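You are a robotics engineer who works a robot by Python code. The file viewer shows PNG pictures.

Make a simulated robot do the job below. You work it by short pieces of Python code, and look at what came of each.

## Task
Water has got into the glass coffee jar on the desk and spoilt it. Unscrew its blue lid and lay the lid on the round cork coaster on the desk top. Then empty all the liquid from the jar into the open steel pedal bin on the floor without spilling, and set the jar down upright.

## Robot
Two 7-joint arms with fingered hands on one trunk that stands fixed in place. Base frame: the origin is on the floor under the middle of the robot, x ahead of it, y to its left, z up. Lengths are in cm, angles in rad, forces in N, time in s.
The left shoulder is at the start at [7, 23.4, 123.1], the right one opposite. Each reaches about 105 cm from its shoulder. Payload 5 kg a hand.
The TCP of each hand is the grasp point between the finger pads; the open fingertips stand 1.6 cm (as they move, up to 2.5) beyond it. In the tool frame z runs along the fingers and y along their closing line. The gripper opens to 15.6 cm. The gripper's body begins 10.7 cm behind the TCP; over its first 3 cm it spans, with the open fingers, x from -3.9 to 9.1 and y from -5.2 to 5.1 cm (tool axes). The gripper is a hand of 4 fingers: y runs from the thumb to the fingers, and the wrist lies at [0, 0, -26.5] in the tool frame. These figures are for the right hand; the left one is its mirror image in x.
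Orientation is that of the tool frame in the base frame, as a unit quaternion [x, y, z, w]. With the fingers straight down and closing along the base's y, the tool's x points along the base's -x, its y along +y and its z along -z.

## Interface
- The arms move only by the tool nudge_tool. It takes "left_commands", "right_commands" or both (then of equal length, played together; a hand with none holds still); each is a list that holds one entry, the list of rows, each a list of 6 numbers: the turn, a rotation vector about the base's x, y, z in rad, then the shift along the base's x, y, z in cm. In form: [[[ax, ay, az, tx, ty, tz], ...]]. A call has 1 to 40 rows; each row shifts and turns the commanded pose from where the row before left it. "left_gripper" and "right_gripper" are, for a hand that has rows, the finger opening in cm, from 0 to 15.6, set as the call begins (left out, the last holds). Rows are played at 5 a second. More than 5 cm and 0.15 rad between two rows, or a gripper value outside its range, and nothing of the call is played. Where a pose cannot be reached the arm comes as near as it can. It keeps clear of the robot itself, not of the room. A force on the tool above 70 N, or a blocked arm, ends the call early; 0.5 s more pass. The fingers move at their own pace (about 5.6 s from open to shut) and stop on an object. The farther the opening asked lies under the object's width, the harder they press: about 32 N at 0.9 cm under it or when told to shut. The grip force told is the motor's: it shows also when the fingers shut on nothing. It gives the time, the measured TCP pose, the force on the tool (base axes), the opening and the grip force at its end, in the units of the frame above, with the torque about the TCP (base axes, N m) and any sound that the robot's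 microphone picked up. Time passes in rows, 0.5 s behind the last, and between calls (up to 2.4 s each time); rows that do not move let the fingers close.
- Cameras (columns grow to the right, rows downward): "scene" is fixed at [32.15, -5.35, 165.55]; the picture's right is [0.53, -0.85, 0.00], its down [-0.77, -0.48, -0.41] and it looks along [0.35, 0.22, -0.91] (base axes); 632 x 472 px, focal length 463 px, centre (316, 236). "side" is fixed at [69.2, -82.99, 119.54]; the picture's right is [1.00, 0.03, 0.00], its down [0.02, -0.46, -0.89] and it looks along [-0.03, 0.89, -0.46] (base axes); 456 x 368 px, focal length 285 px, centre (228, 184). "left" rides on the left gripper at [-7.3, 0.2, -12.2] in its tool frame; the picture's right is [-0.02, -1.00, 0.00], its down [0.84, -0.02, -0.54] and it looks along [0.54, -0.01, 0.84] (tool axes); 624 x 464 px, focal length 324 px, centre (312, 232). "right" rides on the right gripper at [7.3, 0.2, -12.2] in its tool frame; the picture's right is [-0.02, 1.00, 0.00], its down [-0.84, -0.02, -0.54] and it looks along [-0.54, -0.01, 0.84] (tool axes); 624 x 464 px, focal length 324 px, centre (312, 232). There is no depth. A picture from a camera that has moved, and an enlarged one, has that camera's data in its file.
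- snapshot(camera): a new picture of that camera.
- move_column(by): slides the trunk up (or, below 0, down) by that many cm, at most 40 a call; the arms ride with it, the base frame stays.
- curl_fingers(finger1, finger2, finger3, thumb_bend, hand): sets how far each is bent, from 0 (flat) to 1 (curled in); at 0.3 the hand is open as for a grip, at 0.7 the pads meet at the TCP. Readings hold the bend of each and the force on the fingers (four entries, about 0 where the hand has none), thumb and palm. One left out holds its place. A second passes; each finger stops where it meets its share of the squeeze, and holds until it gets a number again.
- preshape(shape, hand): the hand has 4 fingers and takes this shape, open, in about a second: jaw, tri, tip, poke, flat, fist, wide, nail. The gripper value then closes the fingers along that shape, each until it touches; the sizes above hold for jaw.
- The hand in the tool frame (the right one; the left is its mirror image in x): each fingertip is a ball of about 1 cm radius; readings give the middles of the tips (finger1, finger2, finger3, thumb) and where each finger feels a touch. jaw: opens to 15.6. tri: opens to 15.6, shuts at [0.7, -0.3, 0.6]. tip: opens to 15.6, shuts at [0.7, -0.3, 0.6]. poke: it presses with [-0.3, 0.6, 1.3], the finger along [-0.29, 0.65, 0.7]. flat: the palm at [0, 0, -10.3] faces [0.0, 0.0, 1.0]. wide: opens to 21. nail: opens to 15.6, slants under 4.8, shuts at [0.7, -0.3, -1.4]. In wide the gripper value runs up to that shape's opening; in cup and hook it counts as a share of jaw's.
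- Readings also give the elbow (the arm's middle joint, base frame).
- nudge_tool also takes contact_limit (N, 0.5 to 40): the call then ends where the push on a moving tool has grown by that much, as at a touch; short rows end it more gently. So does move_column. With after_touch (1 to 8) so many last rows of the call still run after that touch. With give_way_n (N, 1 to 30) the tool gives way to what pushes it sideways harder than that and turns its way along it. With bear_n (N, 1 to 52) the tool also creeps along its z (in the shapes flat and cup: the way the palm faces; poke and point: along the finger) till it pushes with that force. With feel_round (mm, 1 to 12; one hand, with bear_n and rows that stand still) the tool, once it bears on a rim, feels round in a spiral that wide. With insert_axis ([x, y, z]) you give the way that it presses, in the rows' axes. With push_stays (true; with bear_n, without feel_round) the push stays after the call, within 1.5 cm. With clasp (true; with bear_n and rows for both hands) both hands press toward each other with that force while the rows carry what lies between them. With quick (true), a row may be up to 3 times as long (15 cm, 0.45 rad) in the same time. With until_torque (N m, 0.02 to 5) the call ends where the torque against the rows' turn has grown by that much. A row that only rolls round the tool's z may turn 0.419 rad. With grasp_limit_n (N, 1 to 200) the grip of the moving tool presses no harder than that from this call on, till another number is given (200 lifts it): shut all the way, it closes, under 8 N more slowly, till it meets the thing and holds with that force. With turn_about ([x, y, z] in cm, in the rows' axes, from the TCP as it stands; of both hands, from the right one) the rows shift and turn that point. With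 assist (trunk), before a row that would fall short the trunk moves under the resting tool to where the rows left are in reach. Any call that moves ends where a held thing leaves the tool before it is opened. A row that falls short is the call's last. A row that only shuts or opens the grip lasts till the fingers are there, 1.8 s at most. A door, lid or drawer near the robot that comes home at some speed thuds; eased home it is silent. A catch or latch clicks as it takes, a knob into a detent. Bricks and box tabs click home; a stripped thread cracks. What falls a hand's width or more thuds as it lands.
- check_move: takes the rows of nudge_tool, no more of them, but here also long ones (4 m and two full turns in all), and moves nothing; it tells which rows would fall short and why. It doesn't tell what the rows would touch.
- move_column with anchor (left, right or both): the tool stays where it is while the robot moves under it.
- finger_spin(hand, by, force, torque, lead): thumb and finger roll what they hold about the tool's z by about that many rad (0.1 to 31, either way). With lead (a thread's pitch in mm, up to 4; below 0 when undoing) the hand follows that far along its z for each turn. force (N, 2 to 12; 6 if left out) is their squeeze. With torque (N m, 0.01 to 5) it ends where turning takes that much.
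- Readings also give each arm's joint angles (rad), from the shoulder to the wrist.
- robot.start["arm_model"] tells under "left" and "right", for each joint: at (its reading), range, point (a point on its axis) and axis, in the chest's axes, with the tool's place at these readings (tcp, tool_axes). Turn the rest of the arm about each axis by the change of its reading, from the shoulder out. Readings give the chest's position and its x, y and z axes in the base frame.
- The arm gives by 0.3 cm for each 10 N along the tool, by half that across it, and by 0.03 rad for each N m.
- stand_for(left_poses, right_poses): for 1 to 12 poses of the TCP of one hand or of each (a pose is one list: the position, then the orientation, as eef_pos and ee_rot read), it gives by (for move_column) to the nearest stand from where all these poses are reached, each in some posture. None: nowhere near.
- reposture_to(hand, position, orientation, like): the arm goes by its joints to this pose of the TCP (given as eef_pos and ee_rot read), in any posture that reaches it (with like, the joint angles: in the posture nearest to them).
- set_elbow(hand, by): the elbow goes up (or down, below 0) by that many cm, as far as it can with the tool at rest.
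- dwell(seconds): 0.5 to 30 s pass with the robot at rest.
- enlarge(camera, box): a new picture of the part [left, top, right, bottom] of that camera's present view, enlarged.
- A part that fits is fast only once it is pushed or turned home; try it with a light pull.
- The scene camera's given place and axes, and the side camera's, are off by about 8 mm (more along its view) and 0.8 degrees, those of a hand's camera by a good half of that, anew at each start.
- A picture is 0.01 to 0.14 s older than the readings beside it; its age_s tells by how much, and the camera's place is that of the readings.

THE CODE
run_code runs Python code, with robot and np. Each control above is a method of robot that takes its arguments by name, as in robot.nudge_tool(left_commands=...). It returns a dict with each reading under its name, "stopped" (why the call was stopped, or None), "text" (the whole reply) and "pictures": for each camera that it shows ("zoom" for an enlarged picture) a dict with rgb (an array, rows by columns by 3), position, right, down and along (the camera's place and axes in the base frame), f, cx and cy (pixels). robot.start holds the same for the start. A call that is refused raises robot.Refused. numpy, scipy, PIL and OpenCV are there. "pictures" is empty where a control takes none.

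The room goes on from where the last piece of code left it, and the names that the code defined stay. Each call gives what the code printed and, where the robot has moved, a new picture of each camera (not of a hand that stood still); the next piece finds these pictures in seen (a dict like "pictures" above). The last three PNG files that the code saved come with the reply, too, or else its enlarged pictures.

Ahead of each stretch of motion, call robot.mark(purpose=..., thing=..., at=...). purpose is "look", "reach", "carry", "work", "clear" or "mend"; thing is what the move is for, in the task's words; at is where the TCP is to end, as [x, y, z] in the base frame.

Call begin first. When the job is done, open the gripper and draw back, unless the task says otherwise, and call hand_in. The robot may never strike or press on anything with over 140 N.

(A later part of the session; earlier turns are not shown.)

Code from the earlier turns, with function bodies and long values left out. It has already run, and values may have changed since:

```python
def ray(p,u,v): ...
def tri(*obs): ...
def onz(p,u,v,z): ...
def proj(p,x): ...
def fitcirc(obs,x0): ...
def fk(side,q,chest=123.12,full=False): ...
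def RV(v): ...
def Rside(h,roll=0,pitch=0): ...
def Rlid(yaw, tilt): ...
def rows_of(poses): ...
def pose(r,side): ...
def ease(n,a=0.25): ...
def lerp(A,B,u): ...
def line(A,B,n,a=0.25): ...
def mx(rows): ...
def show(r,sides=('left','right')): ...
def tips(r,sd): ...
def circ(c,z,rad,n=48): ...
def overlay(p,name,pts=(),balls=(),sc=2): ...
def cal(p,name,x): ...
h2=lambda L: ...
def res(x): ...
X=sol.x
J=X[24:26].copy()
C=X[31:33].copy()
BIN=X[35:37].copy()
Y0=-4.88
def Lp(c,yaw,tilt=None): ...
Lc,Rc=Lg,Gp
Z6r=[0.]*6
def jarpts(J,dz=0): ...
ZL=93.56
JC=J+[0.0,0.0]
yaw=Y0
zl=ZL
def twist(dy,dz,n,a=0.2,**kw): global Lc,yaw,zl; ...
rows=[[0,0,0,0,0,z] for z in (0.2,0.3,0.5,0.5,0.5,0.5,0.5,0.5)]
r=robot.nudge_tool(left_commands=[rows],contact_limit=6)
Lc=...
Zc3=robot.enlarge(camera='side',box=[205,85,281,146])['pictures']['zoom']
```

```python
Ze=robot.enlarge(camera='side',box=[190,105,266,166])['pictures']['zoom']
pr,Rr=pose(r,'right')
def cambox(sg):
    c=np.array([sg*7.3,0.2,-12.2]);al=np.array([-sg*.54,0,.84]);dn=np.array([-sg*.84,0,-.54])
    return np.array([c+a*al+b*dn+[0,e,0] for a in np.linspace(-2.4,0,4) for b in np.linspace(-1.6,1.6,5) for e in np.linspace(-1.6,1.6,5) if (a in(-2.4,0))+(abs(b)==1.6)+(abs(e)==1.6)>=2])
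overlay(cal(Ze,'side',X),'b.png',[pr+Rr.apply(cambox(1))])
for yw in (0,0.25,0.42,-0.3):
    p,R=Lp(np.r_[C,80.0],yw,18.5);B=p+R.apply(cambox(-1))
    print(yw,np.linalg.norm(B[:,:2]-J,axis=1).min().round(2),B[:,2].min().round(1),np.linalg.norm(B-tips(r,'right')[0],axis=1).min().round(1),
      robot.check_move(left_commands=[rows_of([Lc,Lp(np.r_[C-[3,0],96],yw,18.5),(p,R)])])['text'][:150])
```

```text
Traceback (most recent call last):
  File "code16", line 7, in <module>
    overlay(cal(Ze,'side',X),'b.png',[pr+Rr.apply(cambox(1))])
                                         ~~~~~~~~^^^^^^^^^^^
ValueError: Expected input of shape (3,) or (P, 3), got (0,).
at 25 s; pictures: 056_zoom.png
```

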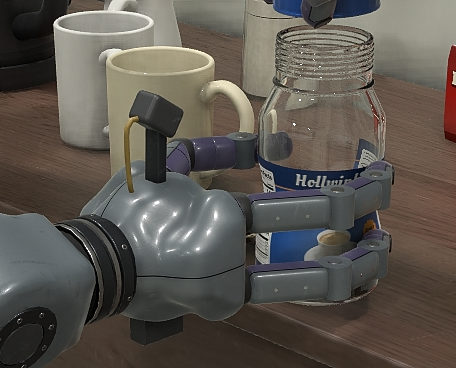

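```python
def cambox(sg):
    c=np.array([sg*7.3,0.2,-12.2]);al=np.array([-sg*.54,0,.84]);dn=np.array([-sg*.84,0,-.54])
    return np.array([c+a*al+b*dn+[0,e,0] for a in np.linspace(-2.2,0,4) for b in np.linspace(-1.3,1.3,5) for e in np.linspace(-1.3,1.3,5) if int(a in(-2.2,0))+int(abs(b)==1.3)+int(abs(e)==1.3)>=2])
overlay(cal(Ze,'side',X),'b.png',[pr+Rr.apply(cambox(1))])
for yw in (0,0.25,0.42,-0.3):
    p,R=Lp(np.r_[C,80.0],yw,18.5);B=p+R.apply(cambox(-1))
    print(yw,np.linalg.norm(B[:,:2]-J,axis=1).min().round(2),B[:,2].min().round(1),np.linalg.norm(B-tips(r,'right')[0],axis=1).min().round(1),
      robot.check_move(left_commands=[rows_of([Lc,Lp(np.r_[C-[3,0],96],yw,18.5),(p,R)])])['text'][:150])
```

```text
0 5.19 88.8 4.5 every row is in reach
left fingertips at the last pose, as now bent (base frame): [[88.8, 19.3, 79.4], [92.9, 19.2, 80.8], [93.0, 25.6, 80.8], [88.7, 
0.25 5.62 88.8 4.3 every row is in reach
left fingertips at the last pose, as now bent (base frame): [[89.6, 18.8, 79.4], [93.7, 19.8, 80.8], [92.1, 26.1, 80.8], [88.0, 
0.42 7.15 88.8 4.6 every row is in reach
left fingertips at the last pose, as now bent (base frame): [[90.3, 18.7, 79.4], [94.1, 20.4, 80.8], [91.5, 26.2, 80.8], [87.6, 
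-0.3 6.14 88.8 6.9 every row is in reach
left fingertips at the last pose, as now bent (base frame): [[87.9, 20.0, 79.4], [91.9, 18.8, 80.8], [93.8, 24.9, 80.8], [89.7,
at 25 s; pictures: scene, side, b.png
```

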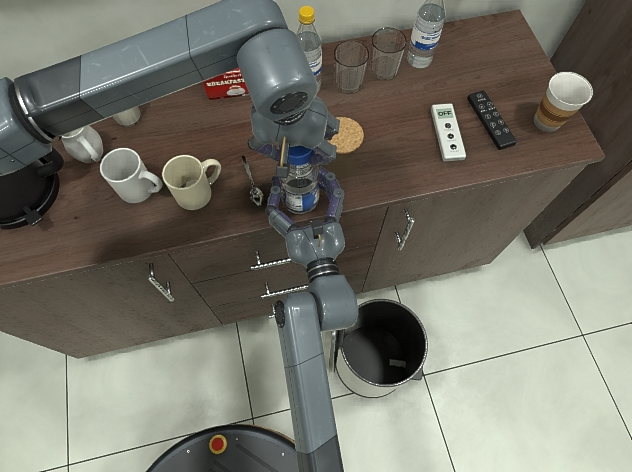

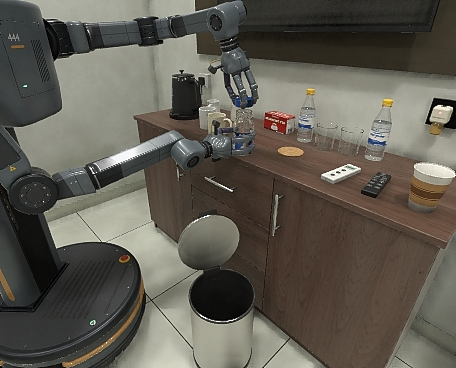

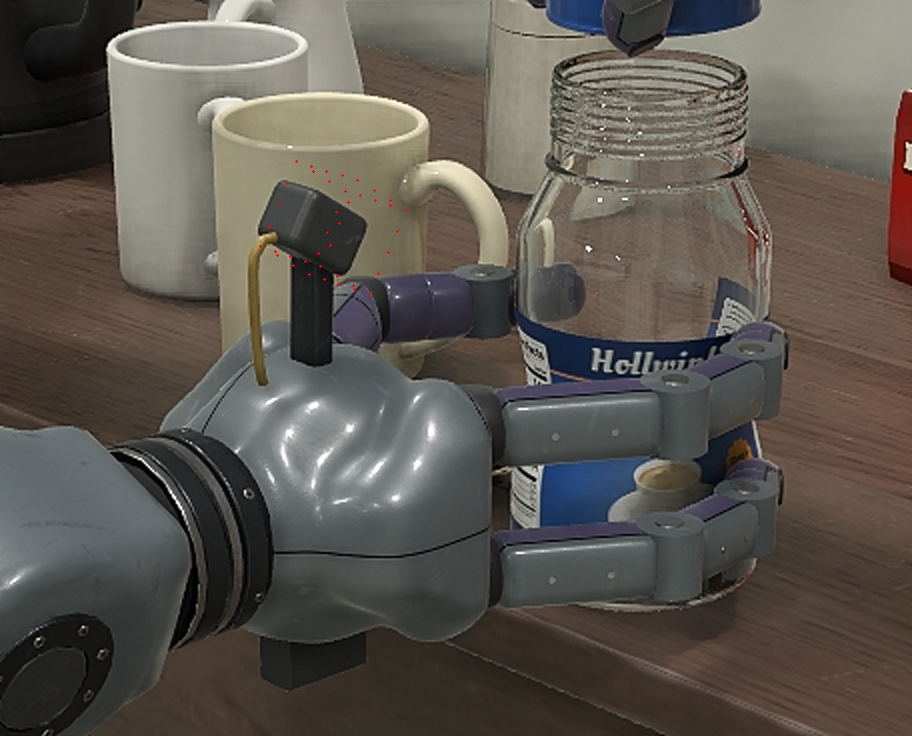

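```python
def bez(P,u):
    P=[np.array(p,float) for p in P]
    while len(P)>1: P=[a+(b-a)*u for a,b in zip(P[:-1],P[1:])]
    return P[0]
Ct=C-[0.1,0]
cp=[np.r_[JC,zl+3.5],np.r_[86,22.4,100],np.r_[Ct,97],np.r_[Ct,90],np.r_[Ct,81.5]]
ps=[Lc]+[Lp(bez(cp,u),yaw,18+u) for u in ease(16,.35)[1:]]
for p,R in ps[5:]:
    B=p+R.apply(cambox(-1));print(np.linalg.norm(B[:,:2]-J,axis=1).min().round(1),B[:,2].min().round(1),end=' | ')
rows=rows_of(ps);print(mx(rows));ck=robot.check_move(left_commands=[rows])['text'];assert ck.startswith('every'),ck
robot.mark(purpose='carry',thing='blue lid',at=Lp(np.r_[Ct,80.1],yaw,19)[0].tolist())
r=robot.nudge_tool(left_commands=[rows]);Lc=ps[-1];show(r,['left'])
if r['stopped'] is None:
    r=robot.nudge_tool(left_commands=[[[0,0,0,0,0,-0.25]]*9],contact_limit=3);show(r,['left']);print(tips(r,'left').round(2))
Zf=robot.enlarge(camera='side',box=[235,105,325,178])['pictures']['zoom']
```

```text
2.9 107.0 | 3.6 106.4 | 4.5 105.4 | 5.3 103.9 | 6.1 101.9 | 6.6 99.6 | 6.9 97.0 | 7.0 94.7 | 7.0 92.8 | 7.0 91.4 | 7.0 90.5 | 7.0 90.2 | (np.float64(0.002), np.float64(2.92))
t 29.0 stopped None chest [0.06, 0.09, 116.97]
left {'eef_pos': [90.65, 22.33, 82.1], 'ee_rot': [0.965, 0.204, 0.162, -0.034], 'wrist_force': [0.8, 0.3, 0.0], 'wrist_torque': [-0.03, -0.01, 0.03], 'grip_width': 4.9, 'grasp_force': 32.1, 'shape': 'jaw', 'bend': [0.59, 0.59, 0.59, 0.57], 'finger forces': [28.0, 28.7, 28.4, 0.1, 26.6, 0.0], 'fingertips': [[-2.23, 3.22, 0.48], [2.2, 3.2, 0.49], [2.18, -3.25, 0.42], [-2.34, -3.19, 0.42]], 'touch': [[-1.76, 2.7, 0.65], [1.93, 2.74, 0.44], [1.78, -2.8, 0.36], [-1.92, -2.67, 0.57]], 'joint angles': [1.445, 0.232, -1.503, 0.375, -1.841, 1.192, 2.176], 'elbow': [41.41, 28.05, 112.87]}
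{"left joints allow a turn about the tool's z of": [5.061, -0.698]}
t 30.7 stopped stopped in row 6 (left hand): the force on the tool changed by as much as was asked; the commanded pose now lies on the row's line, as far along as the tool got chest [0.05, 0.09, 116.96]
left {'eef_pos': [90.76, 22.36, 81.01], 'ee_rot': [0.965, 0.204, 0.162, -0.034], 'wrist_force': [-0.9, -0.4, 1.2], 'wrist_torque': [-0.03, 0.02, -0.02], 'grip_width': 4.9, 'grasp_force': 32.0, 'shape': 'jaw', 'bend': [0.59, 0.59, 0.59, 0.57], 'finger forces': [28.6, 28.9, 28.5, 0.0, 27.1, 0.0], 'fingertips': [[-2.23, 3.22, 0.48], [2.2, 3.2, 0.49], [2.18, -3.25, 0.42], [-2.34, -3.19, 0.42]], 'touch': [[-1.75, 2.69, 0.56], [1.84, 2.7, 0.34], [1.8, -2.75, 0.38], [-1.94, -2.75, 0.6]], 'joint angles': [1.431, 0.215, -1.499, 0.344, -1.84, 1.176, 2.164], 'elbow': [41.76, 27.71, 112.52]}
{"left joints allow a turn about the tool's z of": [5.061, -0.698], 'stopped in row 6 (left hand)': "the force on the tool changed by as much as was asked; the commanded pose now lies on the row's line, as far along as the tool got"}
[[90.28 18.63 79.83]
 [94.1  20.34 81.27]
 [91.45 26.22 81.32]
 [87.57 24.44 79.85]]
at 31 s; pictures: scene, right, left, side, 065_zoom.png
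```

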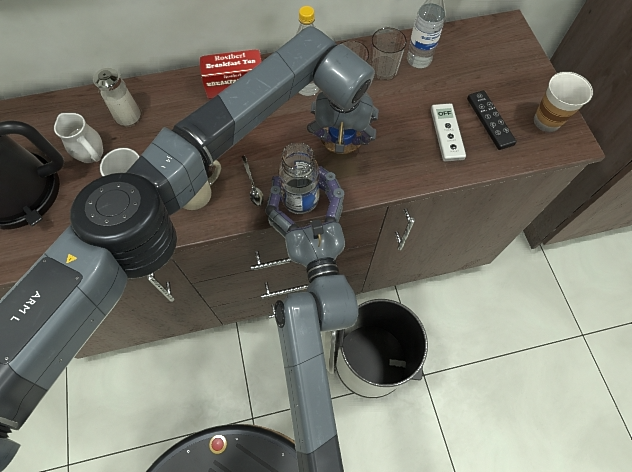

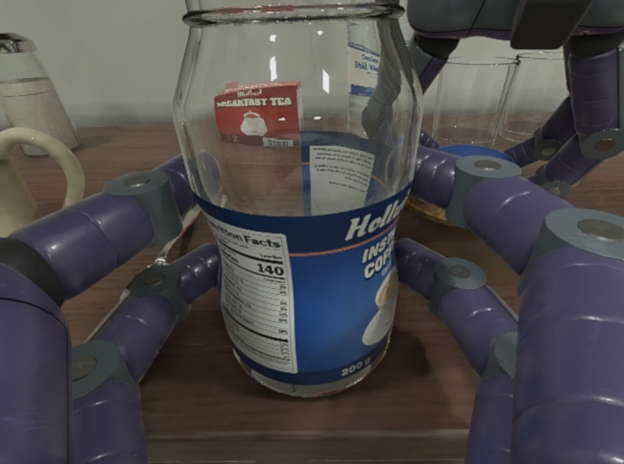

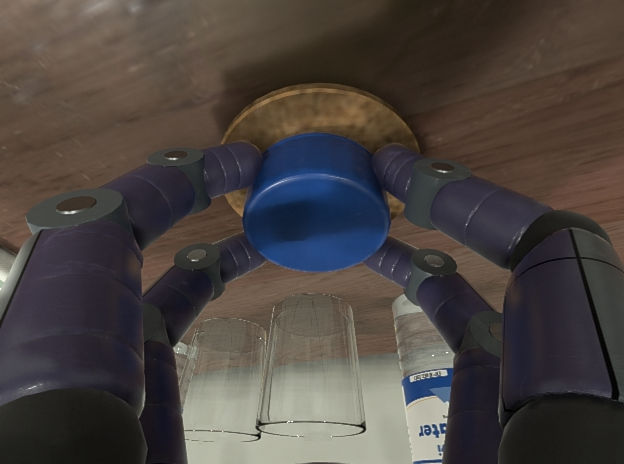

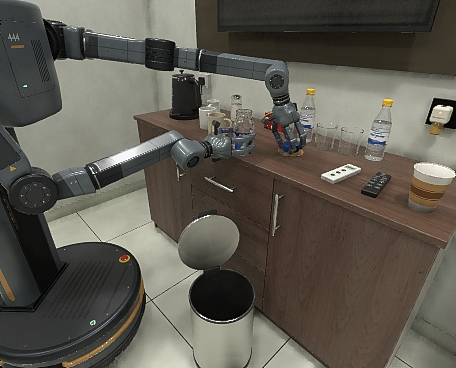

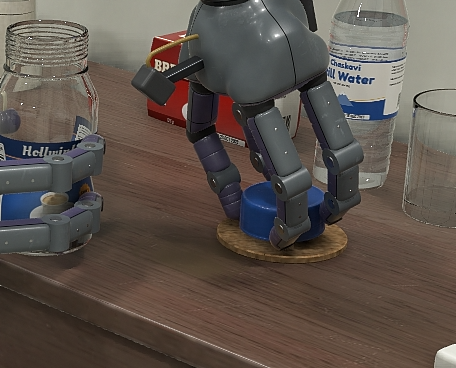

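```python
Lc=(pose(r,'left')[0],Lc[1])
park=np.array([68,36,117.]);Rpark=Rlid(0.3,35)
cp=[Lc[0],Lc[0]+[0,0,16],Lc[0]+[-2,1,28],park]
ps=[(bez(cp,u),lerp(Lc,(park,Rpark),u**3)[1]) for u in ease(16,.35)]
rows=[Z6r]*3+rows_of(ps);print(mx(rows));ck=robot.check_move(left_commands=[rows])['text'];assert ck.startswith('every'),ck
robot.mark(purpose='clear',thing='blue lid',at=park.tolist())
r=robot.nudge_tool(left_commands=[rows],left_gripper=7.0);Lc=ps[-1];show(r)
HP=24;lft=np.array([-np.sin(np.radians(HP)),np.cos(np.radians(HP)),0])
LIP=np.array([10.1,-2.7,0.1])
def pour(a):
    R=Rside(HP,-a);off=np.interp(a,[0,80,140],[3,3,1.0])
    p=np.r_[BIN,0]-off*lft-R.apply(LIP);p[2]=np.interp(a,[0,30,60,80,100,140],[56,50,46,44.3,44.3,47.5]);return (p,R)
for dz in (14,18):
    up=np.array([0,0,dz])
    ps=[Rc,(Rc[0]+[0,0,3],Rc[1]),(np.r_[pour(0)[0][:2],80],Rside(HP))]+[(pour(a)[0]+up,pour(a)[1]) for a in (0,30,60,80,100,120,145,100,60,0)]+[(np.r_[pour(0)[0][:2],84]+up,Rside(HP)),(Rc[0]+[0,0,3]+up,Rc[1]),(Rc[0]+up,Rc[1])]
    print(dz,robot.check_move(right_commands=[rows_of(ps)])['text'])
Zf=robot.enlarge(camera='scene',box=[250,105,380,225])['pictures']['zoom']
```

```text
(np.float64(0.048), np.float64(4.91))
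t 35.8 stopped None chest [0.06, 0.11, 116.97]
left {'eef_pos': [68.0, 35.99, 117.01], 'ee_rot': [0.943, 0.141, 0.298, -0.045], 'wrist_force': [-0.2, -1.0, 0.1], 'wrist_torque': [-0.02, 0.03, -0.02], 'grip_width': 7.01, 'grasp_force': 0.1, 'shape': 'jaw', 'bend': [0.52, 0.52, 0.52, 0.52], 'finger forces': [0.0, 0.0, 0.0, 0.1, 0.1, 0.0], 'fingertips': [[-2.23, 4.46, 0.65], [2.25, 4.48, 0.57], [2.21, -4.45, 0.54], [-2.18, -4.54, 0.56]], 'joint angles': [1.869, 1.196, -1.374, 1.707, -1.836, 1.592, 2.327], 'elbow': [21.98, 54.92, 122.34]}
right {'eef_pos': [72.11, 21.95, 84.07], 'ee_rot': [0.653, 0.272, 0.653, -0.271], 'wrist_force': [0.3, 0.3, 0.4], 'wrist_torque': [-0.04, 0.06, -0.02], 'grip_width': 7.03, 'grasp_force': 25.6, 'shape': 'jaw', 'bend': [0.53, 0.53, 0.52, 0.51], 'finger forces': [23.1, 22.8, 22.6, 0.0, 22.2, 0.0], 'fingertips': [[2.28, 4.39, 0.59], [-2.31, 4.42, 0.54], [-2.27, -4.59, 0.57], [2.14, -4.51, 0.61]], 'touch': [[2.33, 3.7, 0.46], [-2.35, 3.79, 0.36], [-2.27, -4.06, 0.46], [2.28, -4.04, 0.19]], 'joint angles': [0.218, -0.033, -0.71, 1.541, 0.511, -0.171, 1.182], 'elbow': [16.75, -20.12, 83.46]}
{"left joints allow a turn about the tool's z of": [5.236, -0.698]}
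14 every row is in reach
right fingertips at the last pose, as now bent (base frame): [[75.6, 19.3, 100.3], [75.7, 19.2, 95.9], [69.3, 25.6, 95.9], [69.4, 25.5, 100.3]]
18 every row is in reach
right fingertips at the last pose, as now bent (base frame): [[75.6, 19.3, 104.3], [75.7, 19.2, 99.9], [69.3, 25.6, 99.9], [69.4, 25.5, 104.3]]
at 36 s; pictures: scene, right, left, side, 071_zoom.png
```

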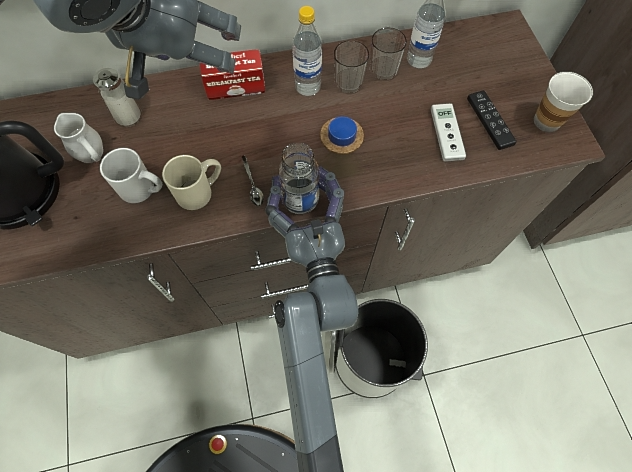

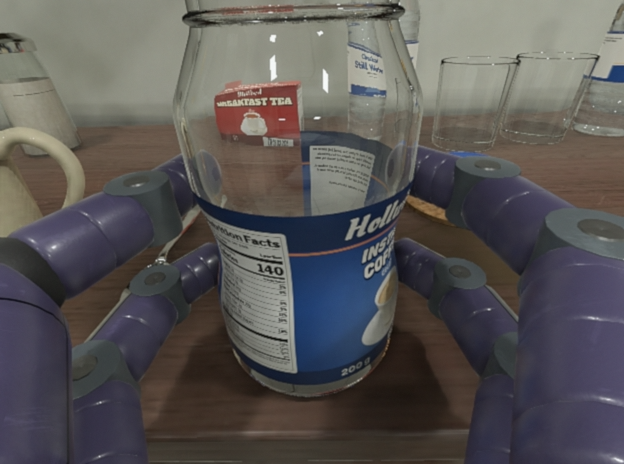

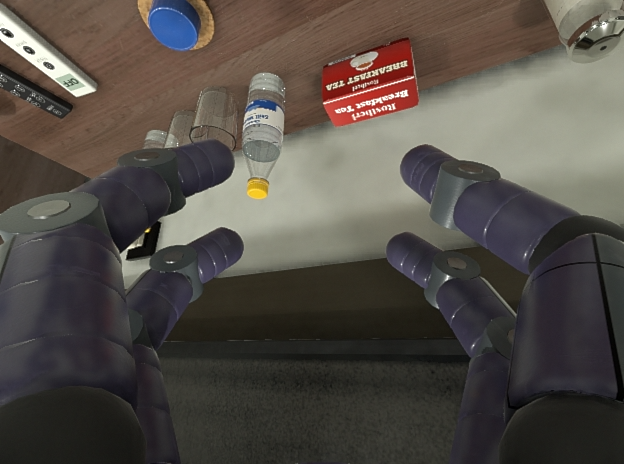

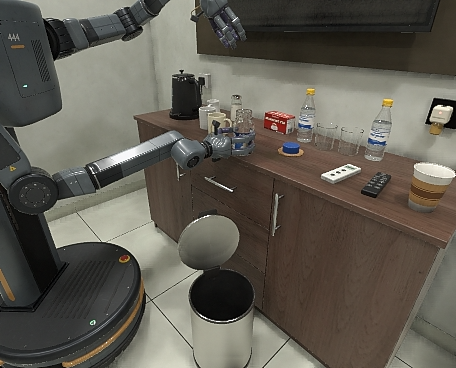

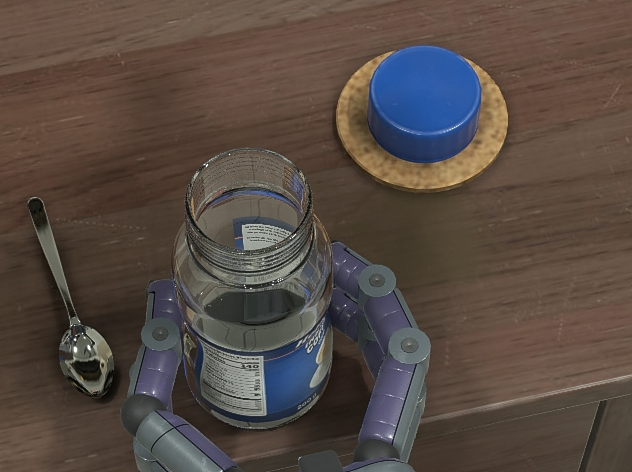

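```python
Rhome=Rc
end=pour(0)[0]+[0,0,16];print(end)
cp=[Rc[0],Rc[0]+[0,0,7],Rc[0]+[-9,-12,5],end+[-1,2,14],end]
ps=[(bez(cp,u),lerp(Rc,(end,Rside(HP)),u*u*(3-2*u))[1]) for u in ease(22,.35)]
print(np.array([p for p,_ in ps]).round(1).tolist())
rows=rows_of(ps);print(mx(rows));ck=robot.check_move(right_commands=[rows])['text'];assert ck.startswith('every'),ck
robot.mark(purpose='carry',thing='glass coffee jar',at=pour(0)[0].tolist())
r=robot.nudge_tool(right_commands=[rows]);Rc=ps[-1];show(r,['right']);S3=r['pictures']
if r['stopped'] is None:
    r=robot.move_column(by=-16);show(r);Rc=(Rc[0]-[0,0,16],Rc[1]);Lc=(Lc[0]-[0,0,16],Lc[1])
```

```text
[ 67.7146574  -14.02094046  72.        ]
[[72.1, 21.8, 84.0], [72.0, 21.8, 84.2], [72.0, 21.8, 84.5], [72.0, 21.7, 85.1], [71.8, 21.5, 85.8], [71.5, 20.9, 86.6], [71.0, 20.0, 87.3], [70.2, 18.4, 87.9], [69.4, 16.2, 88.3], [68.5, 13.4, 88.3], [67.7, 10.1, 88.0], [67.1, 6.6, 87.4], [66.6, 2.9, 86.5], [66.4, -0.8, 85.2], [66.4, -4.4, 83.6], [66.6, -7.6, 81.6], [66.9, -10.0, 79.6], [67.1, -11.7, 77.6], [67.4, -12.9, 75.7], [67.5, -13.5, 74.2], [67.6, -13.8, 73.0], [67.7, -14.0, 72.3], [67.7, -14.0, 72.0]]
(np.float64(0.038), np.float64(3.95))
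t 40.9 stopped None chest [0.11, 0.09, 116.97]
right {'eef_pos': [67.93, -14.01, 71.95], 'ee_rot': [0.692, 0.146, 0.691, -0.149], 'wrist_force': [-0.7, 0.5, -4.4], 'wrist_torque': [-0.02, -0.01, 0.02], 'grip_width': 7.03, 'grasp_force': 25.6, 'shape': 'jaw', 'bend': [0.53, 0.53, 0.52, 0.51], 'finger forces': [23.2, 22.9, 22.8, 0.0, 22.4, 0.0], 'fingertips': [[2.28, 4.39, 0.59], [-2.31, 4.42, 0.54], [-2.27, -4.59, 0.57], [2.14, -4.51, 0.61]], 'touch': [[2.3, 3.76, 0.42], [-2.26, 3.78, 0.39], [-2.35, -3.96, 0.39], [2.24, -3.84, 0.23]], 'joint angles': [-0.18, 0.435, -0.438, 1.745, 0.607, 0.187, 1.283], 'elbow': [4.09, -36.88, 84.64]}
{"right joints allow a turn about the tool's z of": [2.269, -4.887]}
t 43.4 stopped None chest [0.1, -0.03, 101.09]
left {'eef_pos': [68.05, 35.87, 101.03], 'ee_rot': [0.943, 0.142, 0.297, -0.045], 'wrist_force': [0.6, -0.3, 0.6], 'wrist_torque': [0.0, 0.0, -0.02], 'grip_width': 7.01, 'grasp_force': 0.0, 'shape': 'jaw', 'bend': [0.52, 0.52, 0.52, 0.52], 'finger forces': [0.0, 0.0, 0.0, 0.0, 0.0, 0.0], 'fingertips': [[-2.23, 4.46, 0.65], [2.25, 4.48, 0.57], [2.21, -4.45, 0.54], [-2.18, -4.54, 0.56]], 'joint angles': [1.895, 1.196, -1.405, 1.707, -1.826, 1.585, 2.328], 'elbow': [22.09, 54.78, 106.84]}
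right {'eef_pos': [67.85, -13.98, 56.02], 'ee_rot': [0.692, 0.147, 0.69, -0.151], 'wrist_force': [0.1, -0.3, -4.6], 'wrist_torque': [-0.02, -0.02, -0.01], 'grip_width': 7.03, 'grasp_force': 25.7, 'shape': 'jaw', 'bend': [0.53, 0.53, 0.52, 0.51], 'finger forces': [23.2, 22.9, 22.8, 0.0, 22.3, 0.0], 'fingertips': [[2.28, 4.39, 0.59], [-2.31, 4.42, 0.54], [-2.27, -4.59, 0.57], [2.14, -4.51, 0.61]], 'touch': [[2.27, 3.63, 0.45], [-2.32, 3.81, 0.41], [-2.29, -3.95, 0.39], [2.3, -3.96, 0.2]], 'joint angles': [-0.183, 0.421, -0.431, 1.735, 0.541, 0.187, 1.337], 'elbow': [4.19, -36.49, 68.73]}
{}
at 43 s; pictures: scene, right, left, side
```

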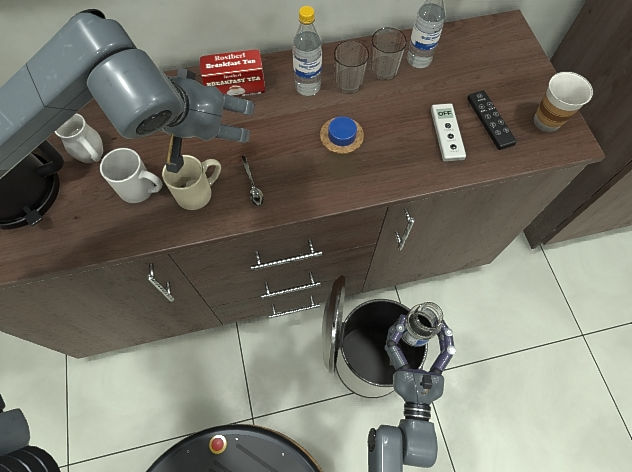

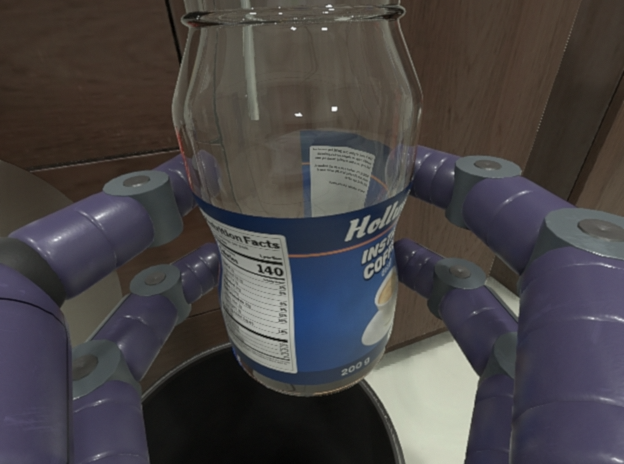

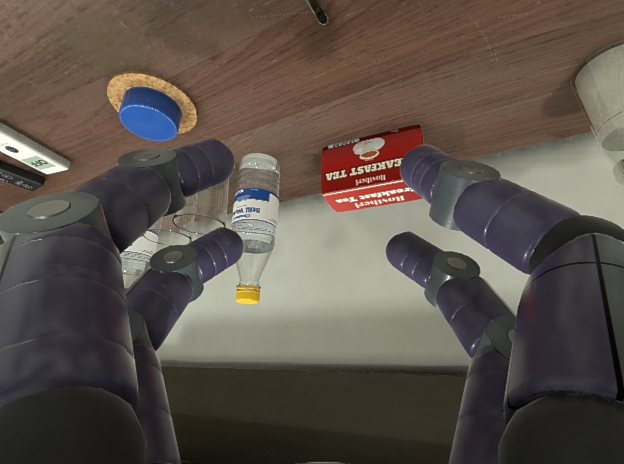

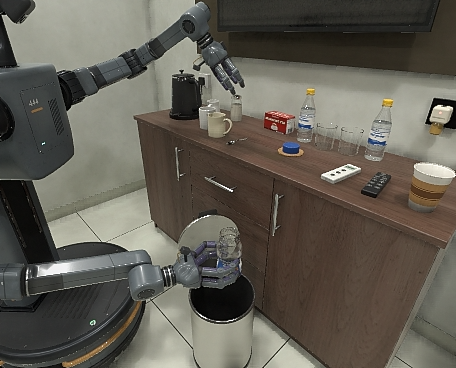

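```python
S4=dict(seen)
RIM=circ(BIN,34.03,12.42,120)
def mouth(r):
    p,R=pose(r,'right');a=np.linspace(0,2*np.pi,40);return p+R.apply(np.c_[np.full(40,10.1),2.9*np.cos(a),0.1+2.9*np.sin(a)])
overlay(cal(S4['right'],'right',X),'a.png',[RIM])
Zg=robot.enlarge(camera='side',box=[140,200,300,330])['pictures']['zoom']
overlay(cal(Zg,'side',X),'b.png',[RIM,mouth(r)],tips(r,'right'))
Zh=robot.enlarge(camera='scene',box=[310,270,490,410])['pictures']['zoom']
overlay(cal(Zh,'scene',X),'c.png',[RIM,mouth(r)],tips(r,'right'))
hand=np.array([[x,y,z] for x in(-3.3,3.3) for y,z in[(-7.8,-5),(-7.2,-1.5),(-5.8,.6),(-5.2,-10.7),(-5.2,-14)]])
for a in range(0,150,10):
    p,R=pour(a);Hh=p+R.apply(np.r_[hand,cambox(1)])
    print(a,(p+R.apply(LIP)).round(1),np.linalg.norm(Hh[:,None]-RIM[None],axis=2).min().round(1),Hh[:,2].min().round(1))
```

```text
0 [ 66.7 -11.5  66.1] 18.7 52.7
10 [ 66.7 -11.5  63.5] 15.9 49.4
20 [ 66.7 -11.5  60.6] 13.1 46.2
30 [ 66.7 -11.5  57.4] 10.5 43.2
40 [ 66.7 -11.5  54.7] 7.8 41.1
50 [ 66.7 -11.5  51.8] 5.3 39.2
60 [ 66.7 -11.5  48.7] 3.6 37.6
70 [ 66.7 -11.5  46.1] 3.5 36.7
80 [ 66.7 -11.5  43.4] 3.9 36.0
90 [ 66.6 -11.2  41.6] 3.0 36.5
100 [ 66.4 -10.9  39.9] 2.4 36.0
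110 [ 66.3 -10.6  39.1] 2.8 36.6
120 [ 66.2 -10.3  38.5] 3.6 37.5
130 [ 66.  -10.   38.1] 4.8 38.6
140 [65.9 -9.7 38. ] 5.5 39.5
at 43 s; pictures: a.png, b.png, c.png
```

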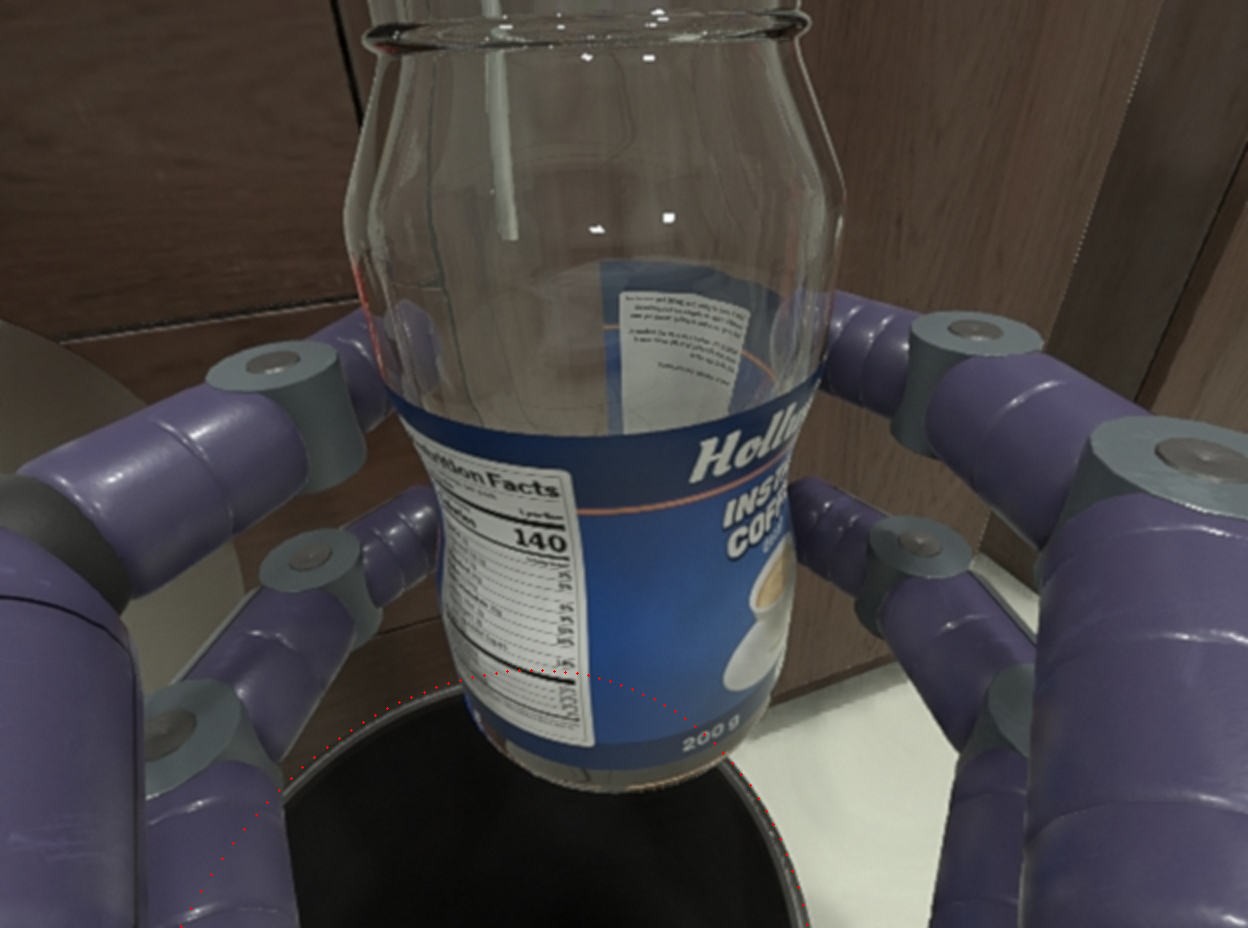

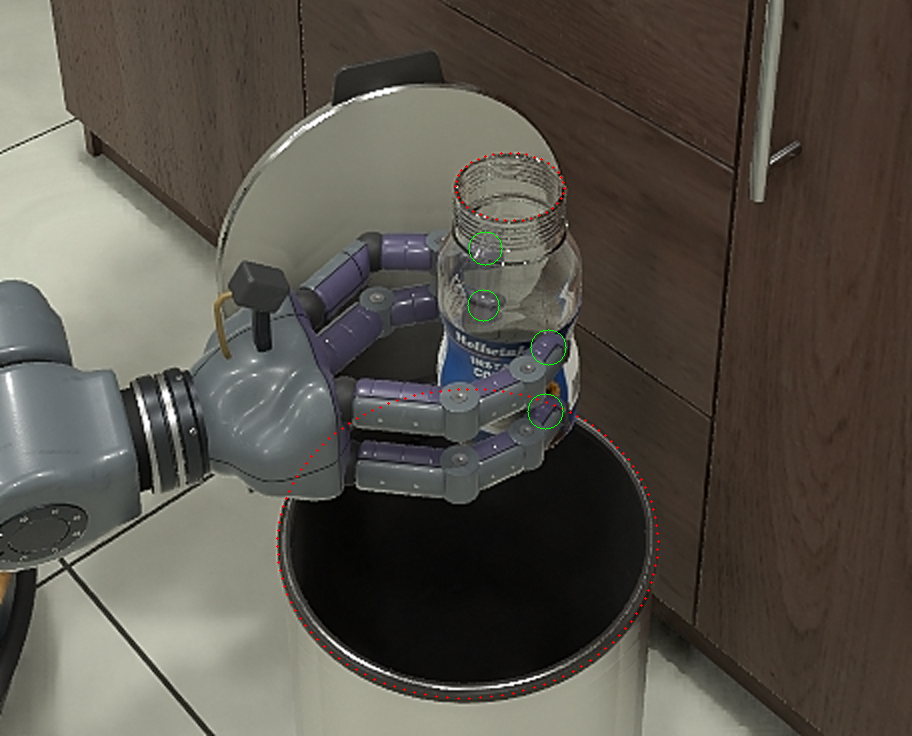

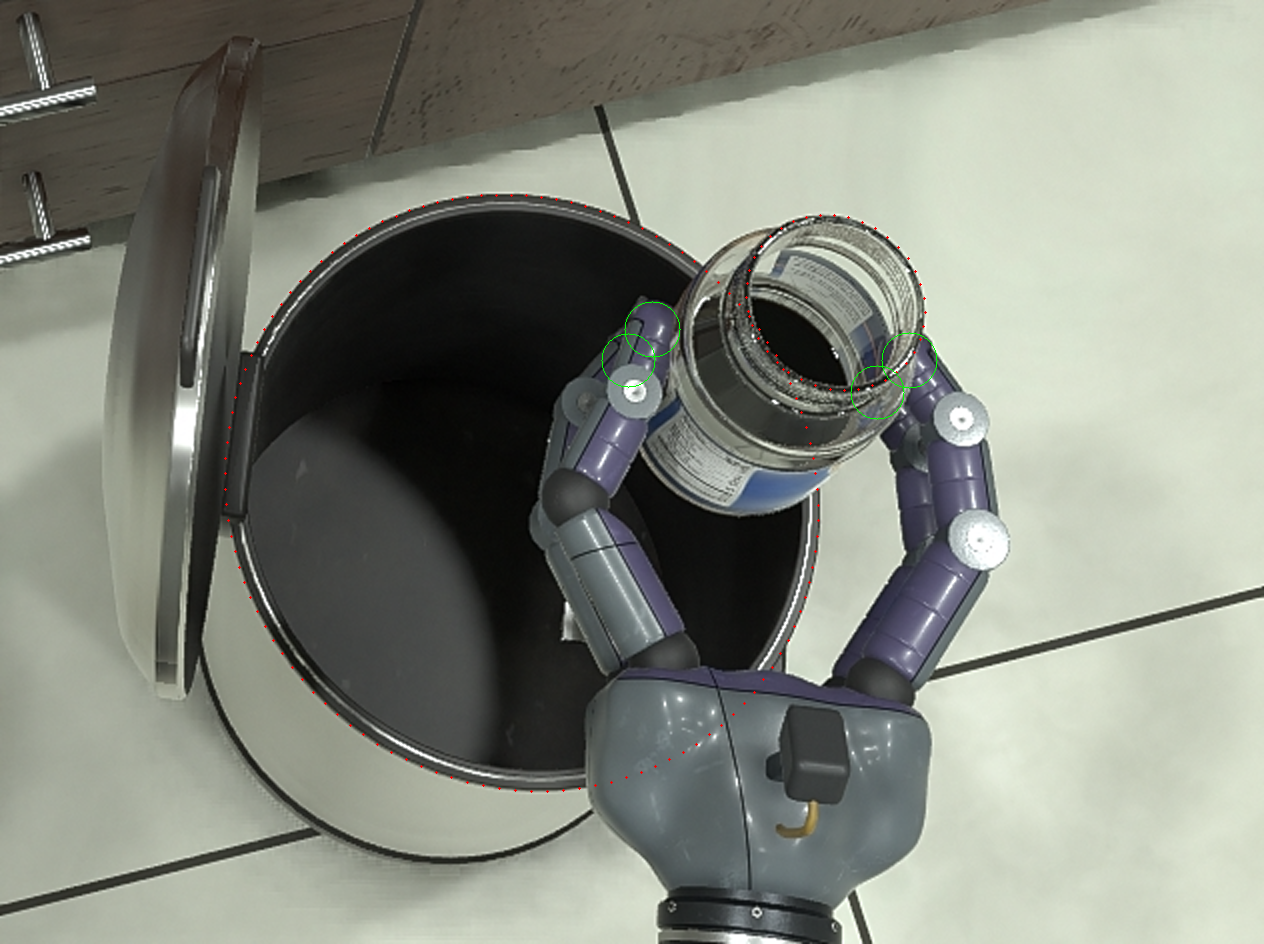

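```python
from scipy.interpolate import PchipInterpolator as PC
zf=PC([0,30,60,85,100,140],[56,50.5,46.4,44.8,44.8,47.0])
def pour(a):
    R=Rside(HP,-a);off=np.interp(a,[0,80,140],[3,3,1.0])
    p=np.r_[BIN,0]-off*lft-R.apply(LIP);p[2]=float(zf(a));return (p,R)
st=np.array([1.5,3.5,5.5,7,7,7,7,7,6.5,5.5,4.5,3.8,3.2,2.6,2.2,1.8,1.6]+[1.3]*18)
ang=np.r_[0,np.cumsum(st)];print(ang[-1],len(st))
ps=[Rc]+[pour(a) for a in ang[1:]];rows=rows_of(ps);print(mx(rows))
ck=robot.check_move(right_commands=[rows])['text'];assert ck.startswith('every'),ck
robot.mark(purpose='work',thing='liquid in the jar, into the steel pedal bin',at=pour(140)[0].tolist())
r=robot.nudge_tool(right_commands=[rows]);Rc=ps[-1];A=ang[-1];show(r,['right'])
Zg=robot.enlarge(camera='side',box=[160,225,290,330])['pictures']['zoom']
Zh=robot.enlarge(camera='scene',box=[310,270,490,410])['pictures']['zoom']
```

```text
100.59999999999994 35
(np.float64(0.122), np.float64(1.71))
t 50.7 stopped None chest [0.11, -0.02, 101.09]
right {'eef_pos': [70.27, -19.59, 44.85], 'ee_rot': [0.328, 0.624, 0.558, 0.437], 'wrist_force': [-0.7, 0.1, -3.2], 'wrist_torque': [-0.03, -0.04, -0.02], 'grip_width': 7.02, 'grasp_force': 25.0, 'shape': 'jaw', 'bend': [0.53, 0.53, 0.52, 0.51], 'finger forces': [23.8, 24.8, 26.1, 0.0, 24.6, 0.0], 'fingertips': [[2.16, 4.24, 0.6], [-2.18, 4.23, 0.61], [-2.27, -4.59, 0.57], [2.14, -4.51, 0.61]], 'touch': [[2.32, 3.73, 0.39], [-2.29, 3.83, 0.42], [-2.34, -4.0, 0.4], [2.27, -4.0, 0.17]], 'joint angles': [-0.017, 0.284, -0.38, 1.143, -0.04, 0.562, 0.112], 'elbow': [9.67, -32.16, 66.78]}
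{"right joints allow a turn about the tool's z of": [3.491, -3.491]}
at 51 s; pictures: scene, right, side, 081_zoom.png, 082_zoom.png
```

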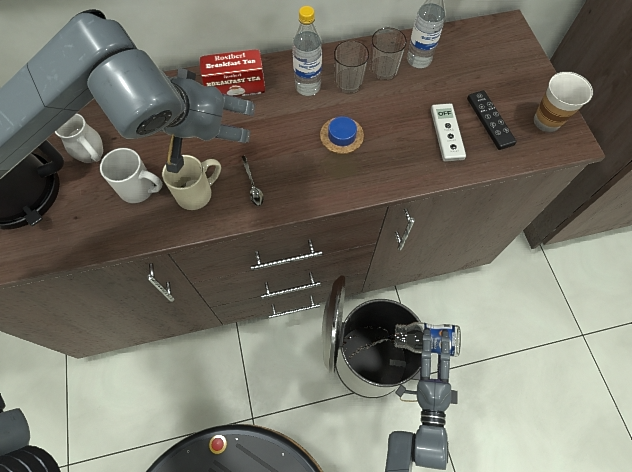

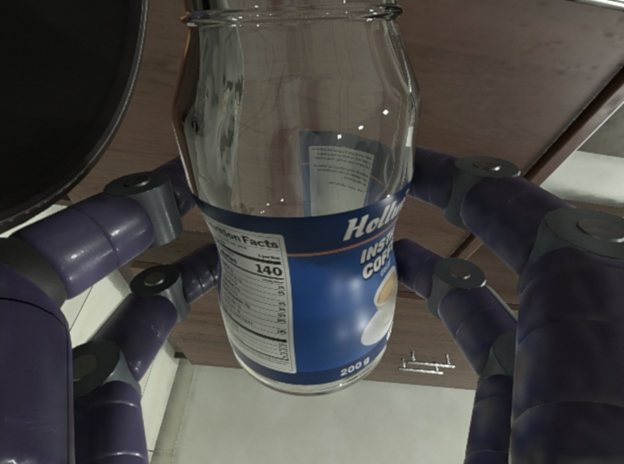

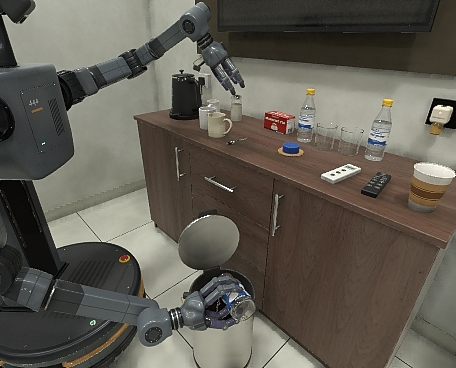

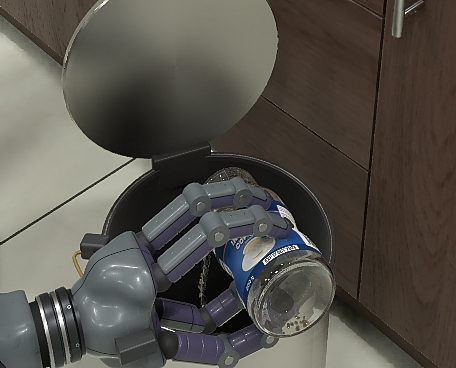

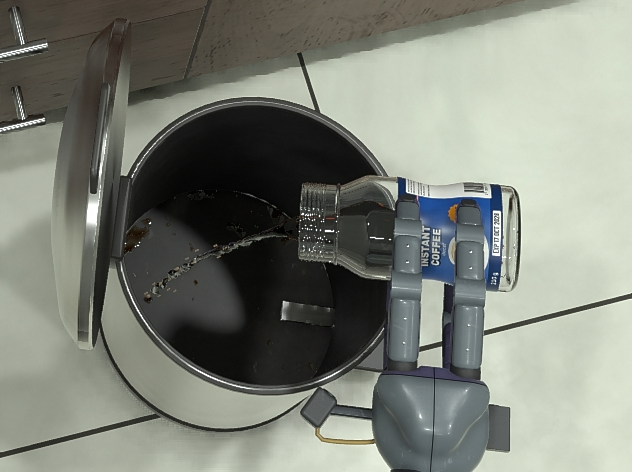

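```python
def pour(a):
    R=Rside(HP,-a);off=np.interp(a,[0,80,100.6,140],[3,3,2.313,2.0])
    p=np.r_[BIN,0]-off*lft-R.apply(LIP);p[2]=float(zf(a));return (p,R)
ps=[Rc]+[pour(A+(140-A)*u) for u in ease(20,.2)[1:]];rows=rows_of(ps)+[Z6r]*10;print(mx(rows))
ck=robot.check_move(right_commands=[rows])['text'];assert ck.startswith('every'),ck
r=robot.nudge_tool(right_commands=[rows]);Rc=ps[-1];A=140;show(r,['right'])
Zg=robot.enlarge(camera='side',box=[160,225,290,330])['pictures']['zoom']
Zh=robot.enlarge(camera='scene',box=[325,290,475,402])['pictures']['zoom']
```

```text
(np.float64(0.043), np.float64(0.46))
t 59.2 stopped None chest [0.1, -0.01, 101.09]
right {'eef_pos': [68.28, -14.78, 46.89], 'ee_rot': [0.099, 0.7, 0.378, 0.598], 'wrist_force': [-0.3, 0.2, -3.7], 'mean force': [-0.09, -0.23, -3.66], 'wrist_torque': [-0.03, -0.02, -0.04], 'grip_width': 7.0, 'grasp_force': 25.8, 'shape': 'jaw', 'bend': [0.53, 0.53, 0.52, 0.51], 'finger forces': [24.3, 25.1, 25.9, 0.0, 24.1, 0.1], 'fingertips': [[2.23, 4.3, 0.63], [-2.18, 4.23, 0.61], [-2.27, -4.59, 0.57], [2.14, -4.51, 0.61]], 'touch': [[2.35, 3.69, 0.46], [-2.31, 3.81, 0.4], [-2.35, -4.01, 0.45], [2.28, -3.98, 0.19]], 'joint angles': [-0.124, 0.147, -0.262, 1.271, -0.305, 0.494, -0.489], 'elbow': [5.86, -27.77, 66.26]}
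{"right joints allow a turn about the tool's z of": [4.363, -2.793]}
at 59 s; pictures: scene, right, side, 086_zoom.png, 087_zoom.png
```

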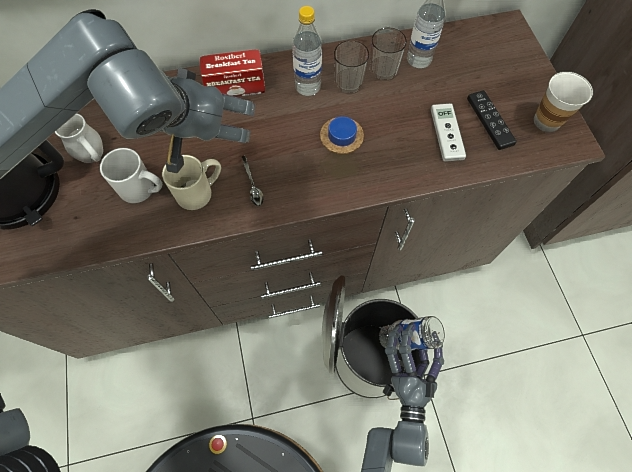

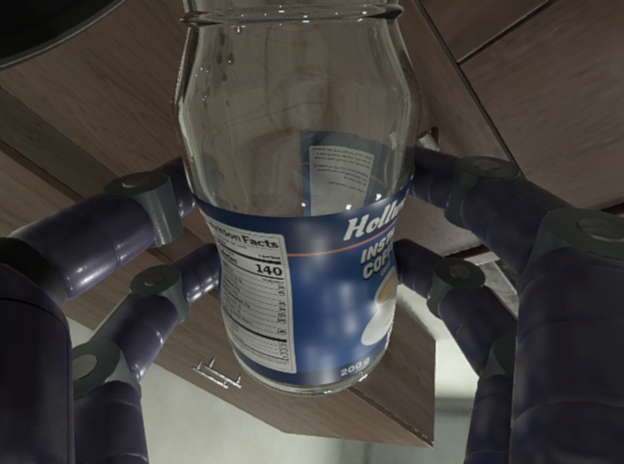

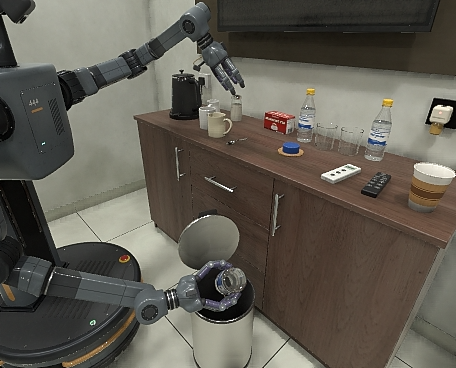

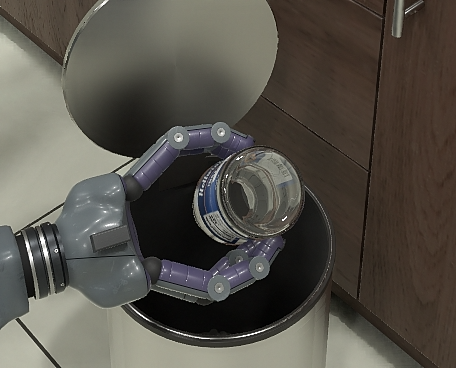

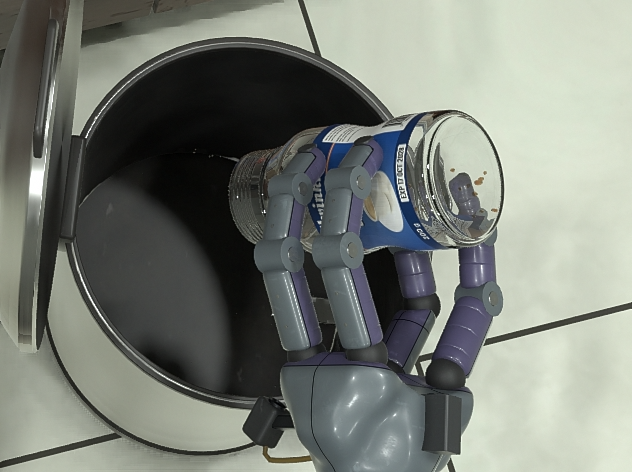

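```python
above=Rhome[0]+[0,0,1.0]
# dense path: right the jar over the bin while rising, then arc to the desk
dense=[]
for u in np.linspace(0,1,200):
    a=140*(1-np.sin(u*np.pi/2));p,R=pour(a);p[2]=47+25*u**1.3;dense.append((p,R))
e=dense[-1][0]
cp=[e,e+[0,0,15],Rhome[0]+[-9,-12,6],Rhome[0]+[0,0,7.5],above]
for u in np.linspace(0,1,200)[1:]:
    dense.append((bez(cp,u),lerp(dense[199],Rhome,u*u*(3-2*u))[1]))
rw=np.array(rows_of(dense));cost=np.r_[0,np.cumsum(np.hypot(np.linalg.norm(rw[:,:3],axis=1)/.15,np.linalg.norm(rw[:,3:],axis=1)/5))];print(cost[-1])
N=int(np.ceil(cost[-1]/0.82));idx=np.interp(ease(N,.15)*cost[-1],cost,np.arange(len(dense)))
ps=[Rc]+[lerp(dense[min(int(i),len(dense)-2)],dense[min(int(i),len(dense)-2)+1],i-min(int(i),len(dense)-2)) for i in idx[1:]]
rows=rows_of(ps);print(N,mx(rows));print(np.array([p for p,_ in ps]).round(1).tolist())
assert N<=40 and mx(rows)[0]<=.15 and mx(rows)[1]<=5
ck=robot.check_move(right_commands=[rows])['text'];assert ck.startswith('every'),ck
robot.mark(purpose='carry',thing='glass coffee jar',at=Rhome[0].tolist())
r=robot.nudge_tool(right_commands=[rows]);Rc=ps[-1];show(r,['right'])
if r['stopped'] is None:
    r=robot.nudge_tool(right_commands=[[[0,0,0,0,0,-0.2]]*8],contact_limit=4);show(r,['right'])
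Zf=robot.enlarge(camera='side',box=[200,100,290,173])['pictures']['zoom']
```

```text
27.574033424464947
34 (np.float64(0.14), np.float64(4.73))
[[68.0, -14.7, 47.0], [68.1, -14.8, 47.0], [68.2, -15.2, 47.1], [68.5, -15.7, 47.3], [68.8, -16.5, 47.6], [69.2, -17.5, 48.1], [69.7, -18.4, 48.7], [70.0, -19.2, 49.3], [70.3, -19.9, 50.1], [70.6, -20.6, 50.9], [70.8, -21.0, 51.7], [70.9, -21.1, 52.7], [70.8, -21.0, 53.7], [70.7, -20.6, 54.7], [70.4, -20.1, 55.9], [70.1, -19.5, 57.1], [69.8, -18.7, 58.5], [69.4, -17.8, 60.1], [69.0, -16.8, 61.9], [68.5, -15.8, 64.0], [68.1, -14.8, 66.7], [67.7, -14.1, 70.5], [67.6, -13.6, 75.2], [67.3, -11.4, 79.4], [67.0, -8.0, 82.5], [66.8, -4.0, 84.9], [66.9, 0.2, 86.6], [67.2, 4.6, 87.9], [67.7, 9.0, 88.7], [68.7, 13.4, 89.1], [69.8, 17.1, 88.9], [70.9, 19.9, 88.2], [71.8, 21.4, 86.8], [72.0, 21.8, 85.5], [72.1, 21.8, 85.0]]
t 69.0 stopped None chest [0.11, 0.01, 101.04]
right {'eef_pos': [72.22, 21.76, 85.07], 'ee_rot': [0.653, 0.271, 0.654, -0.27], 'wrist_force': [0.0, 0.6, -3.7], 'wrist_torque': [-0.02, 0.01, 0.04], 'grip_width': 7.0, 'grasp_force': 24.6, 'shape': 'jaw', 'bend': [0.53, 0.53, 0.52, 0.51], 'finger forces': [25.2, 25.3, 25.1, 0.1, 23.6, 0.1], 'fingertips': [[2.23, 4.3, 0.63], [-2.25, 4.44, 0.69], [-2.27, -4.59, 0.57], [2.14, -4.51, 0.61]], 'touch': [[2.34, 3.78, 0.39], [-2.34, 3.76, 0.46], [-2.32, -3.99, 0.42], [2.31, -3.94, 0.21]], 'joint angles': [0.314, -0.073, -0.696, 1.77, 0.211, -0.482, 1.525], 'elbow': [20.22, -18.71, 68.59]}
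{"right joints allow a turn about the tool's z of": [0.0, -6.283]}
t 71.0 stopped stopped in row 8 (right hand): the force on the tool changed by as much as was asked; the commanded pose now lies on the row's line, as far along as the tool got chest [0.02, 0.06, 100.79]
right {'eef_pos': [72.02, 21.8, 84.11], 'ee_rot': [0.653, 0.272, 0.653, -0.271], 'wrist_force': [0.8, -0.3, -1.2], 'wrist_torque': [0.02, 0.01, 0.01], 'grip_width': 7.0, 'grasp_force': 25.4, 'shape': 'jaw', 'bend': [0.53, 0.53, 0.52, 0.51], 'finger forces': [25.3, 25.6, 25.4, 0.1, 23.5, 0.0], 'fingertips': [[2.23, 4.3, 0.63], [-2.25, 4.44, 0.69], [-2.27, -4.59, 0.57], [2.14, -4.51, 0.61]], 'touch': [[2.29, 3.79, 0.43], [-2.32, 3.83, 0.45], [-2.34, -3.95, 0.45], [2.32, -4.01, 0.12]], 'joint angles': [0.302, -0.073, -0.698, 1.765, 0.211, -0.466, 1.518], 'elbow': [19.62, -18.9, 68.14]}
{"right joints allow a turn about the tool's z of": [0.0, -6.283], 'stopped in row 8 (right hand)': "the force on the tool changed by as much as was asked; the commanded pose now lies on the row's line, as far along as the tool got"}
at 71 s; pictures: scene, right, side, 092_zoom.png
```

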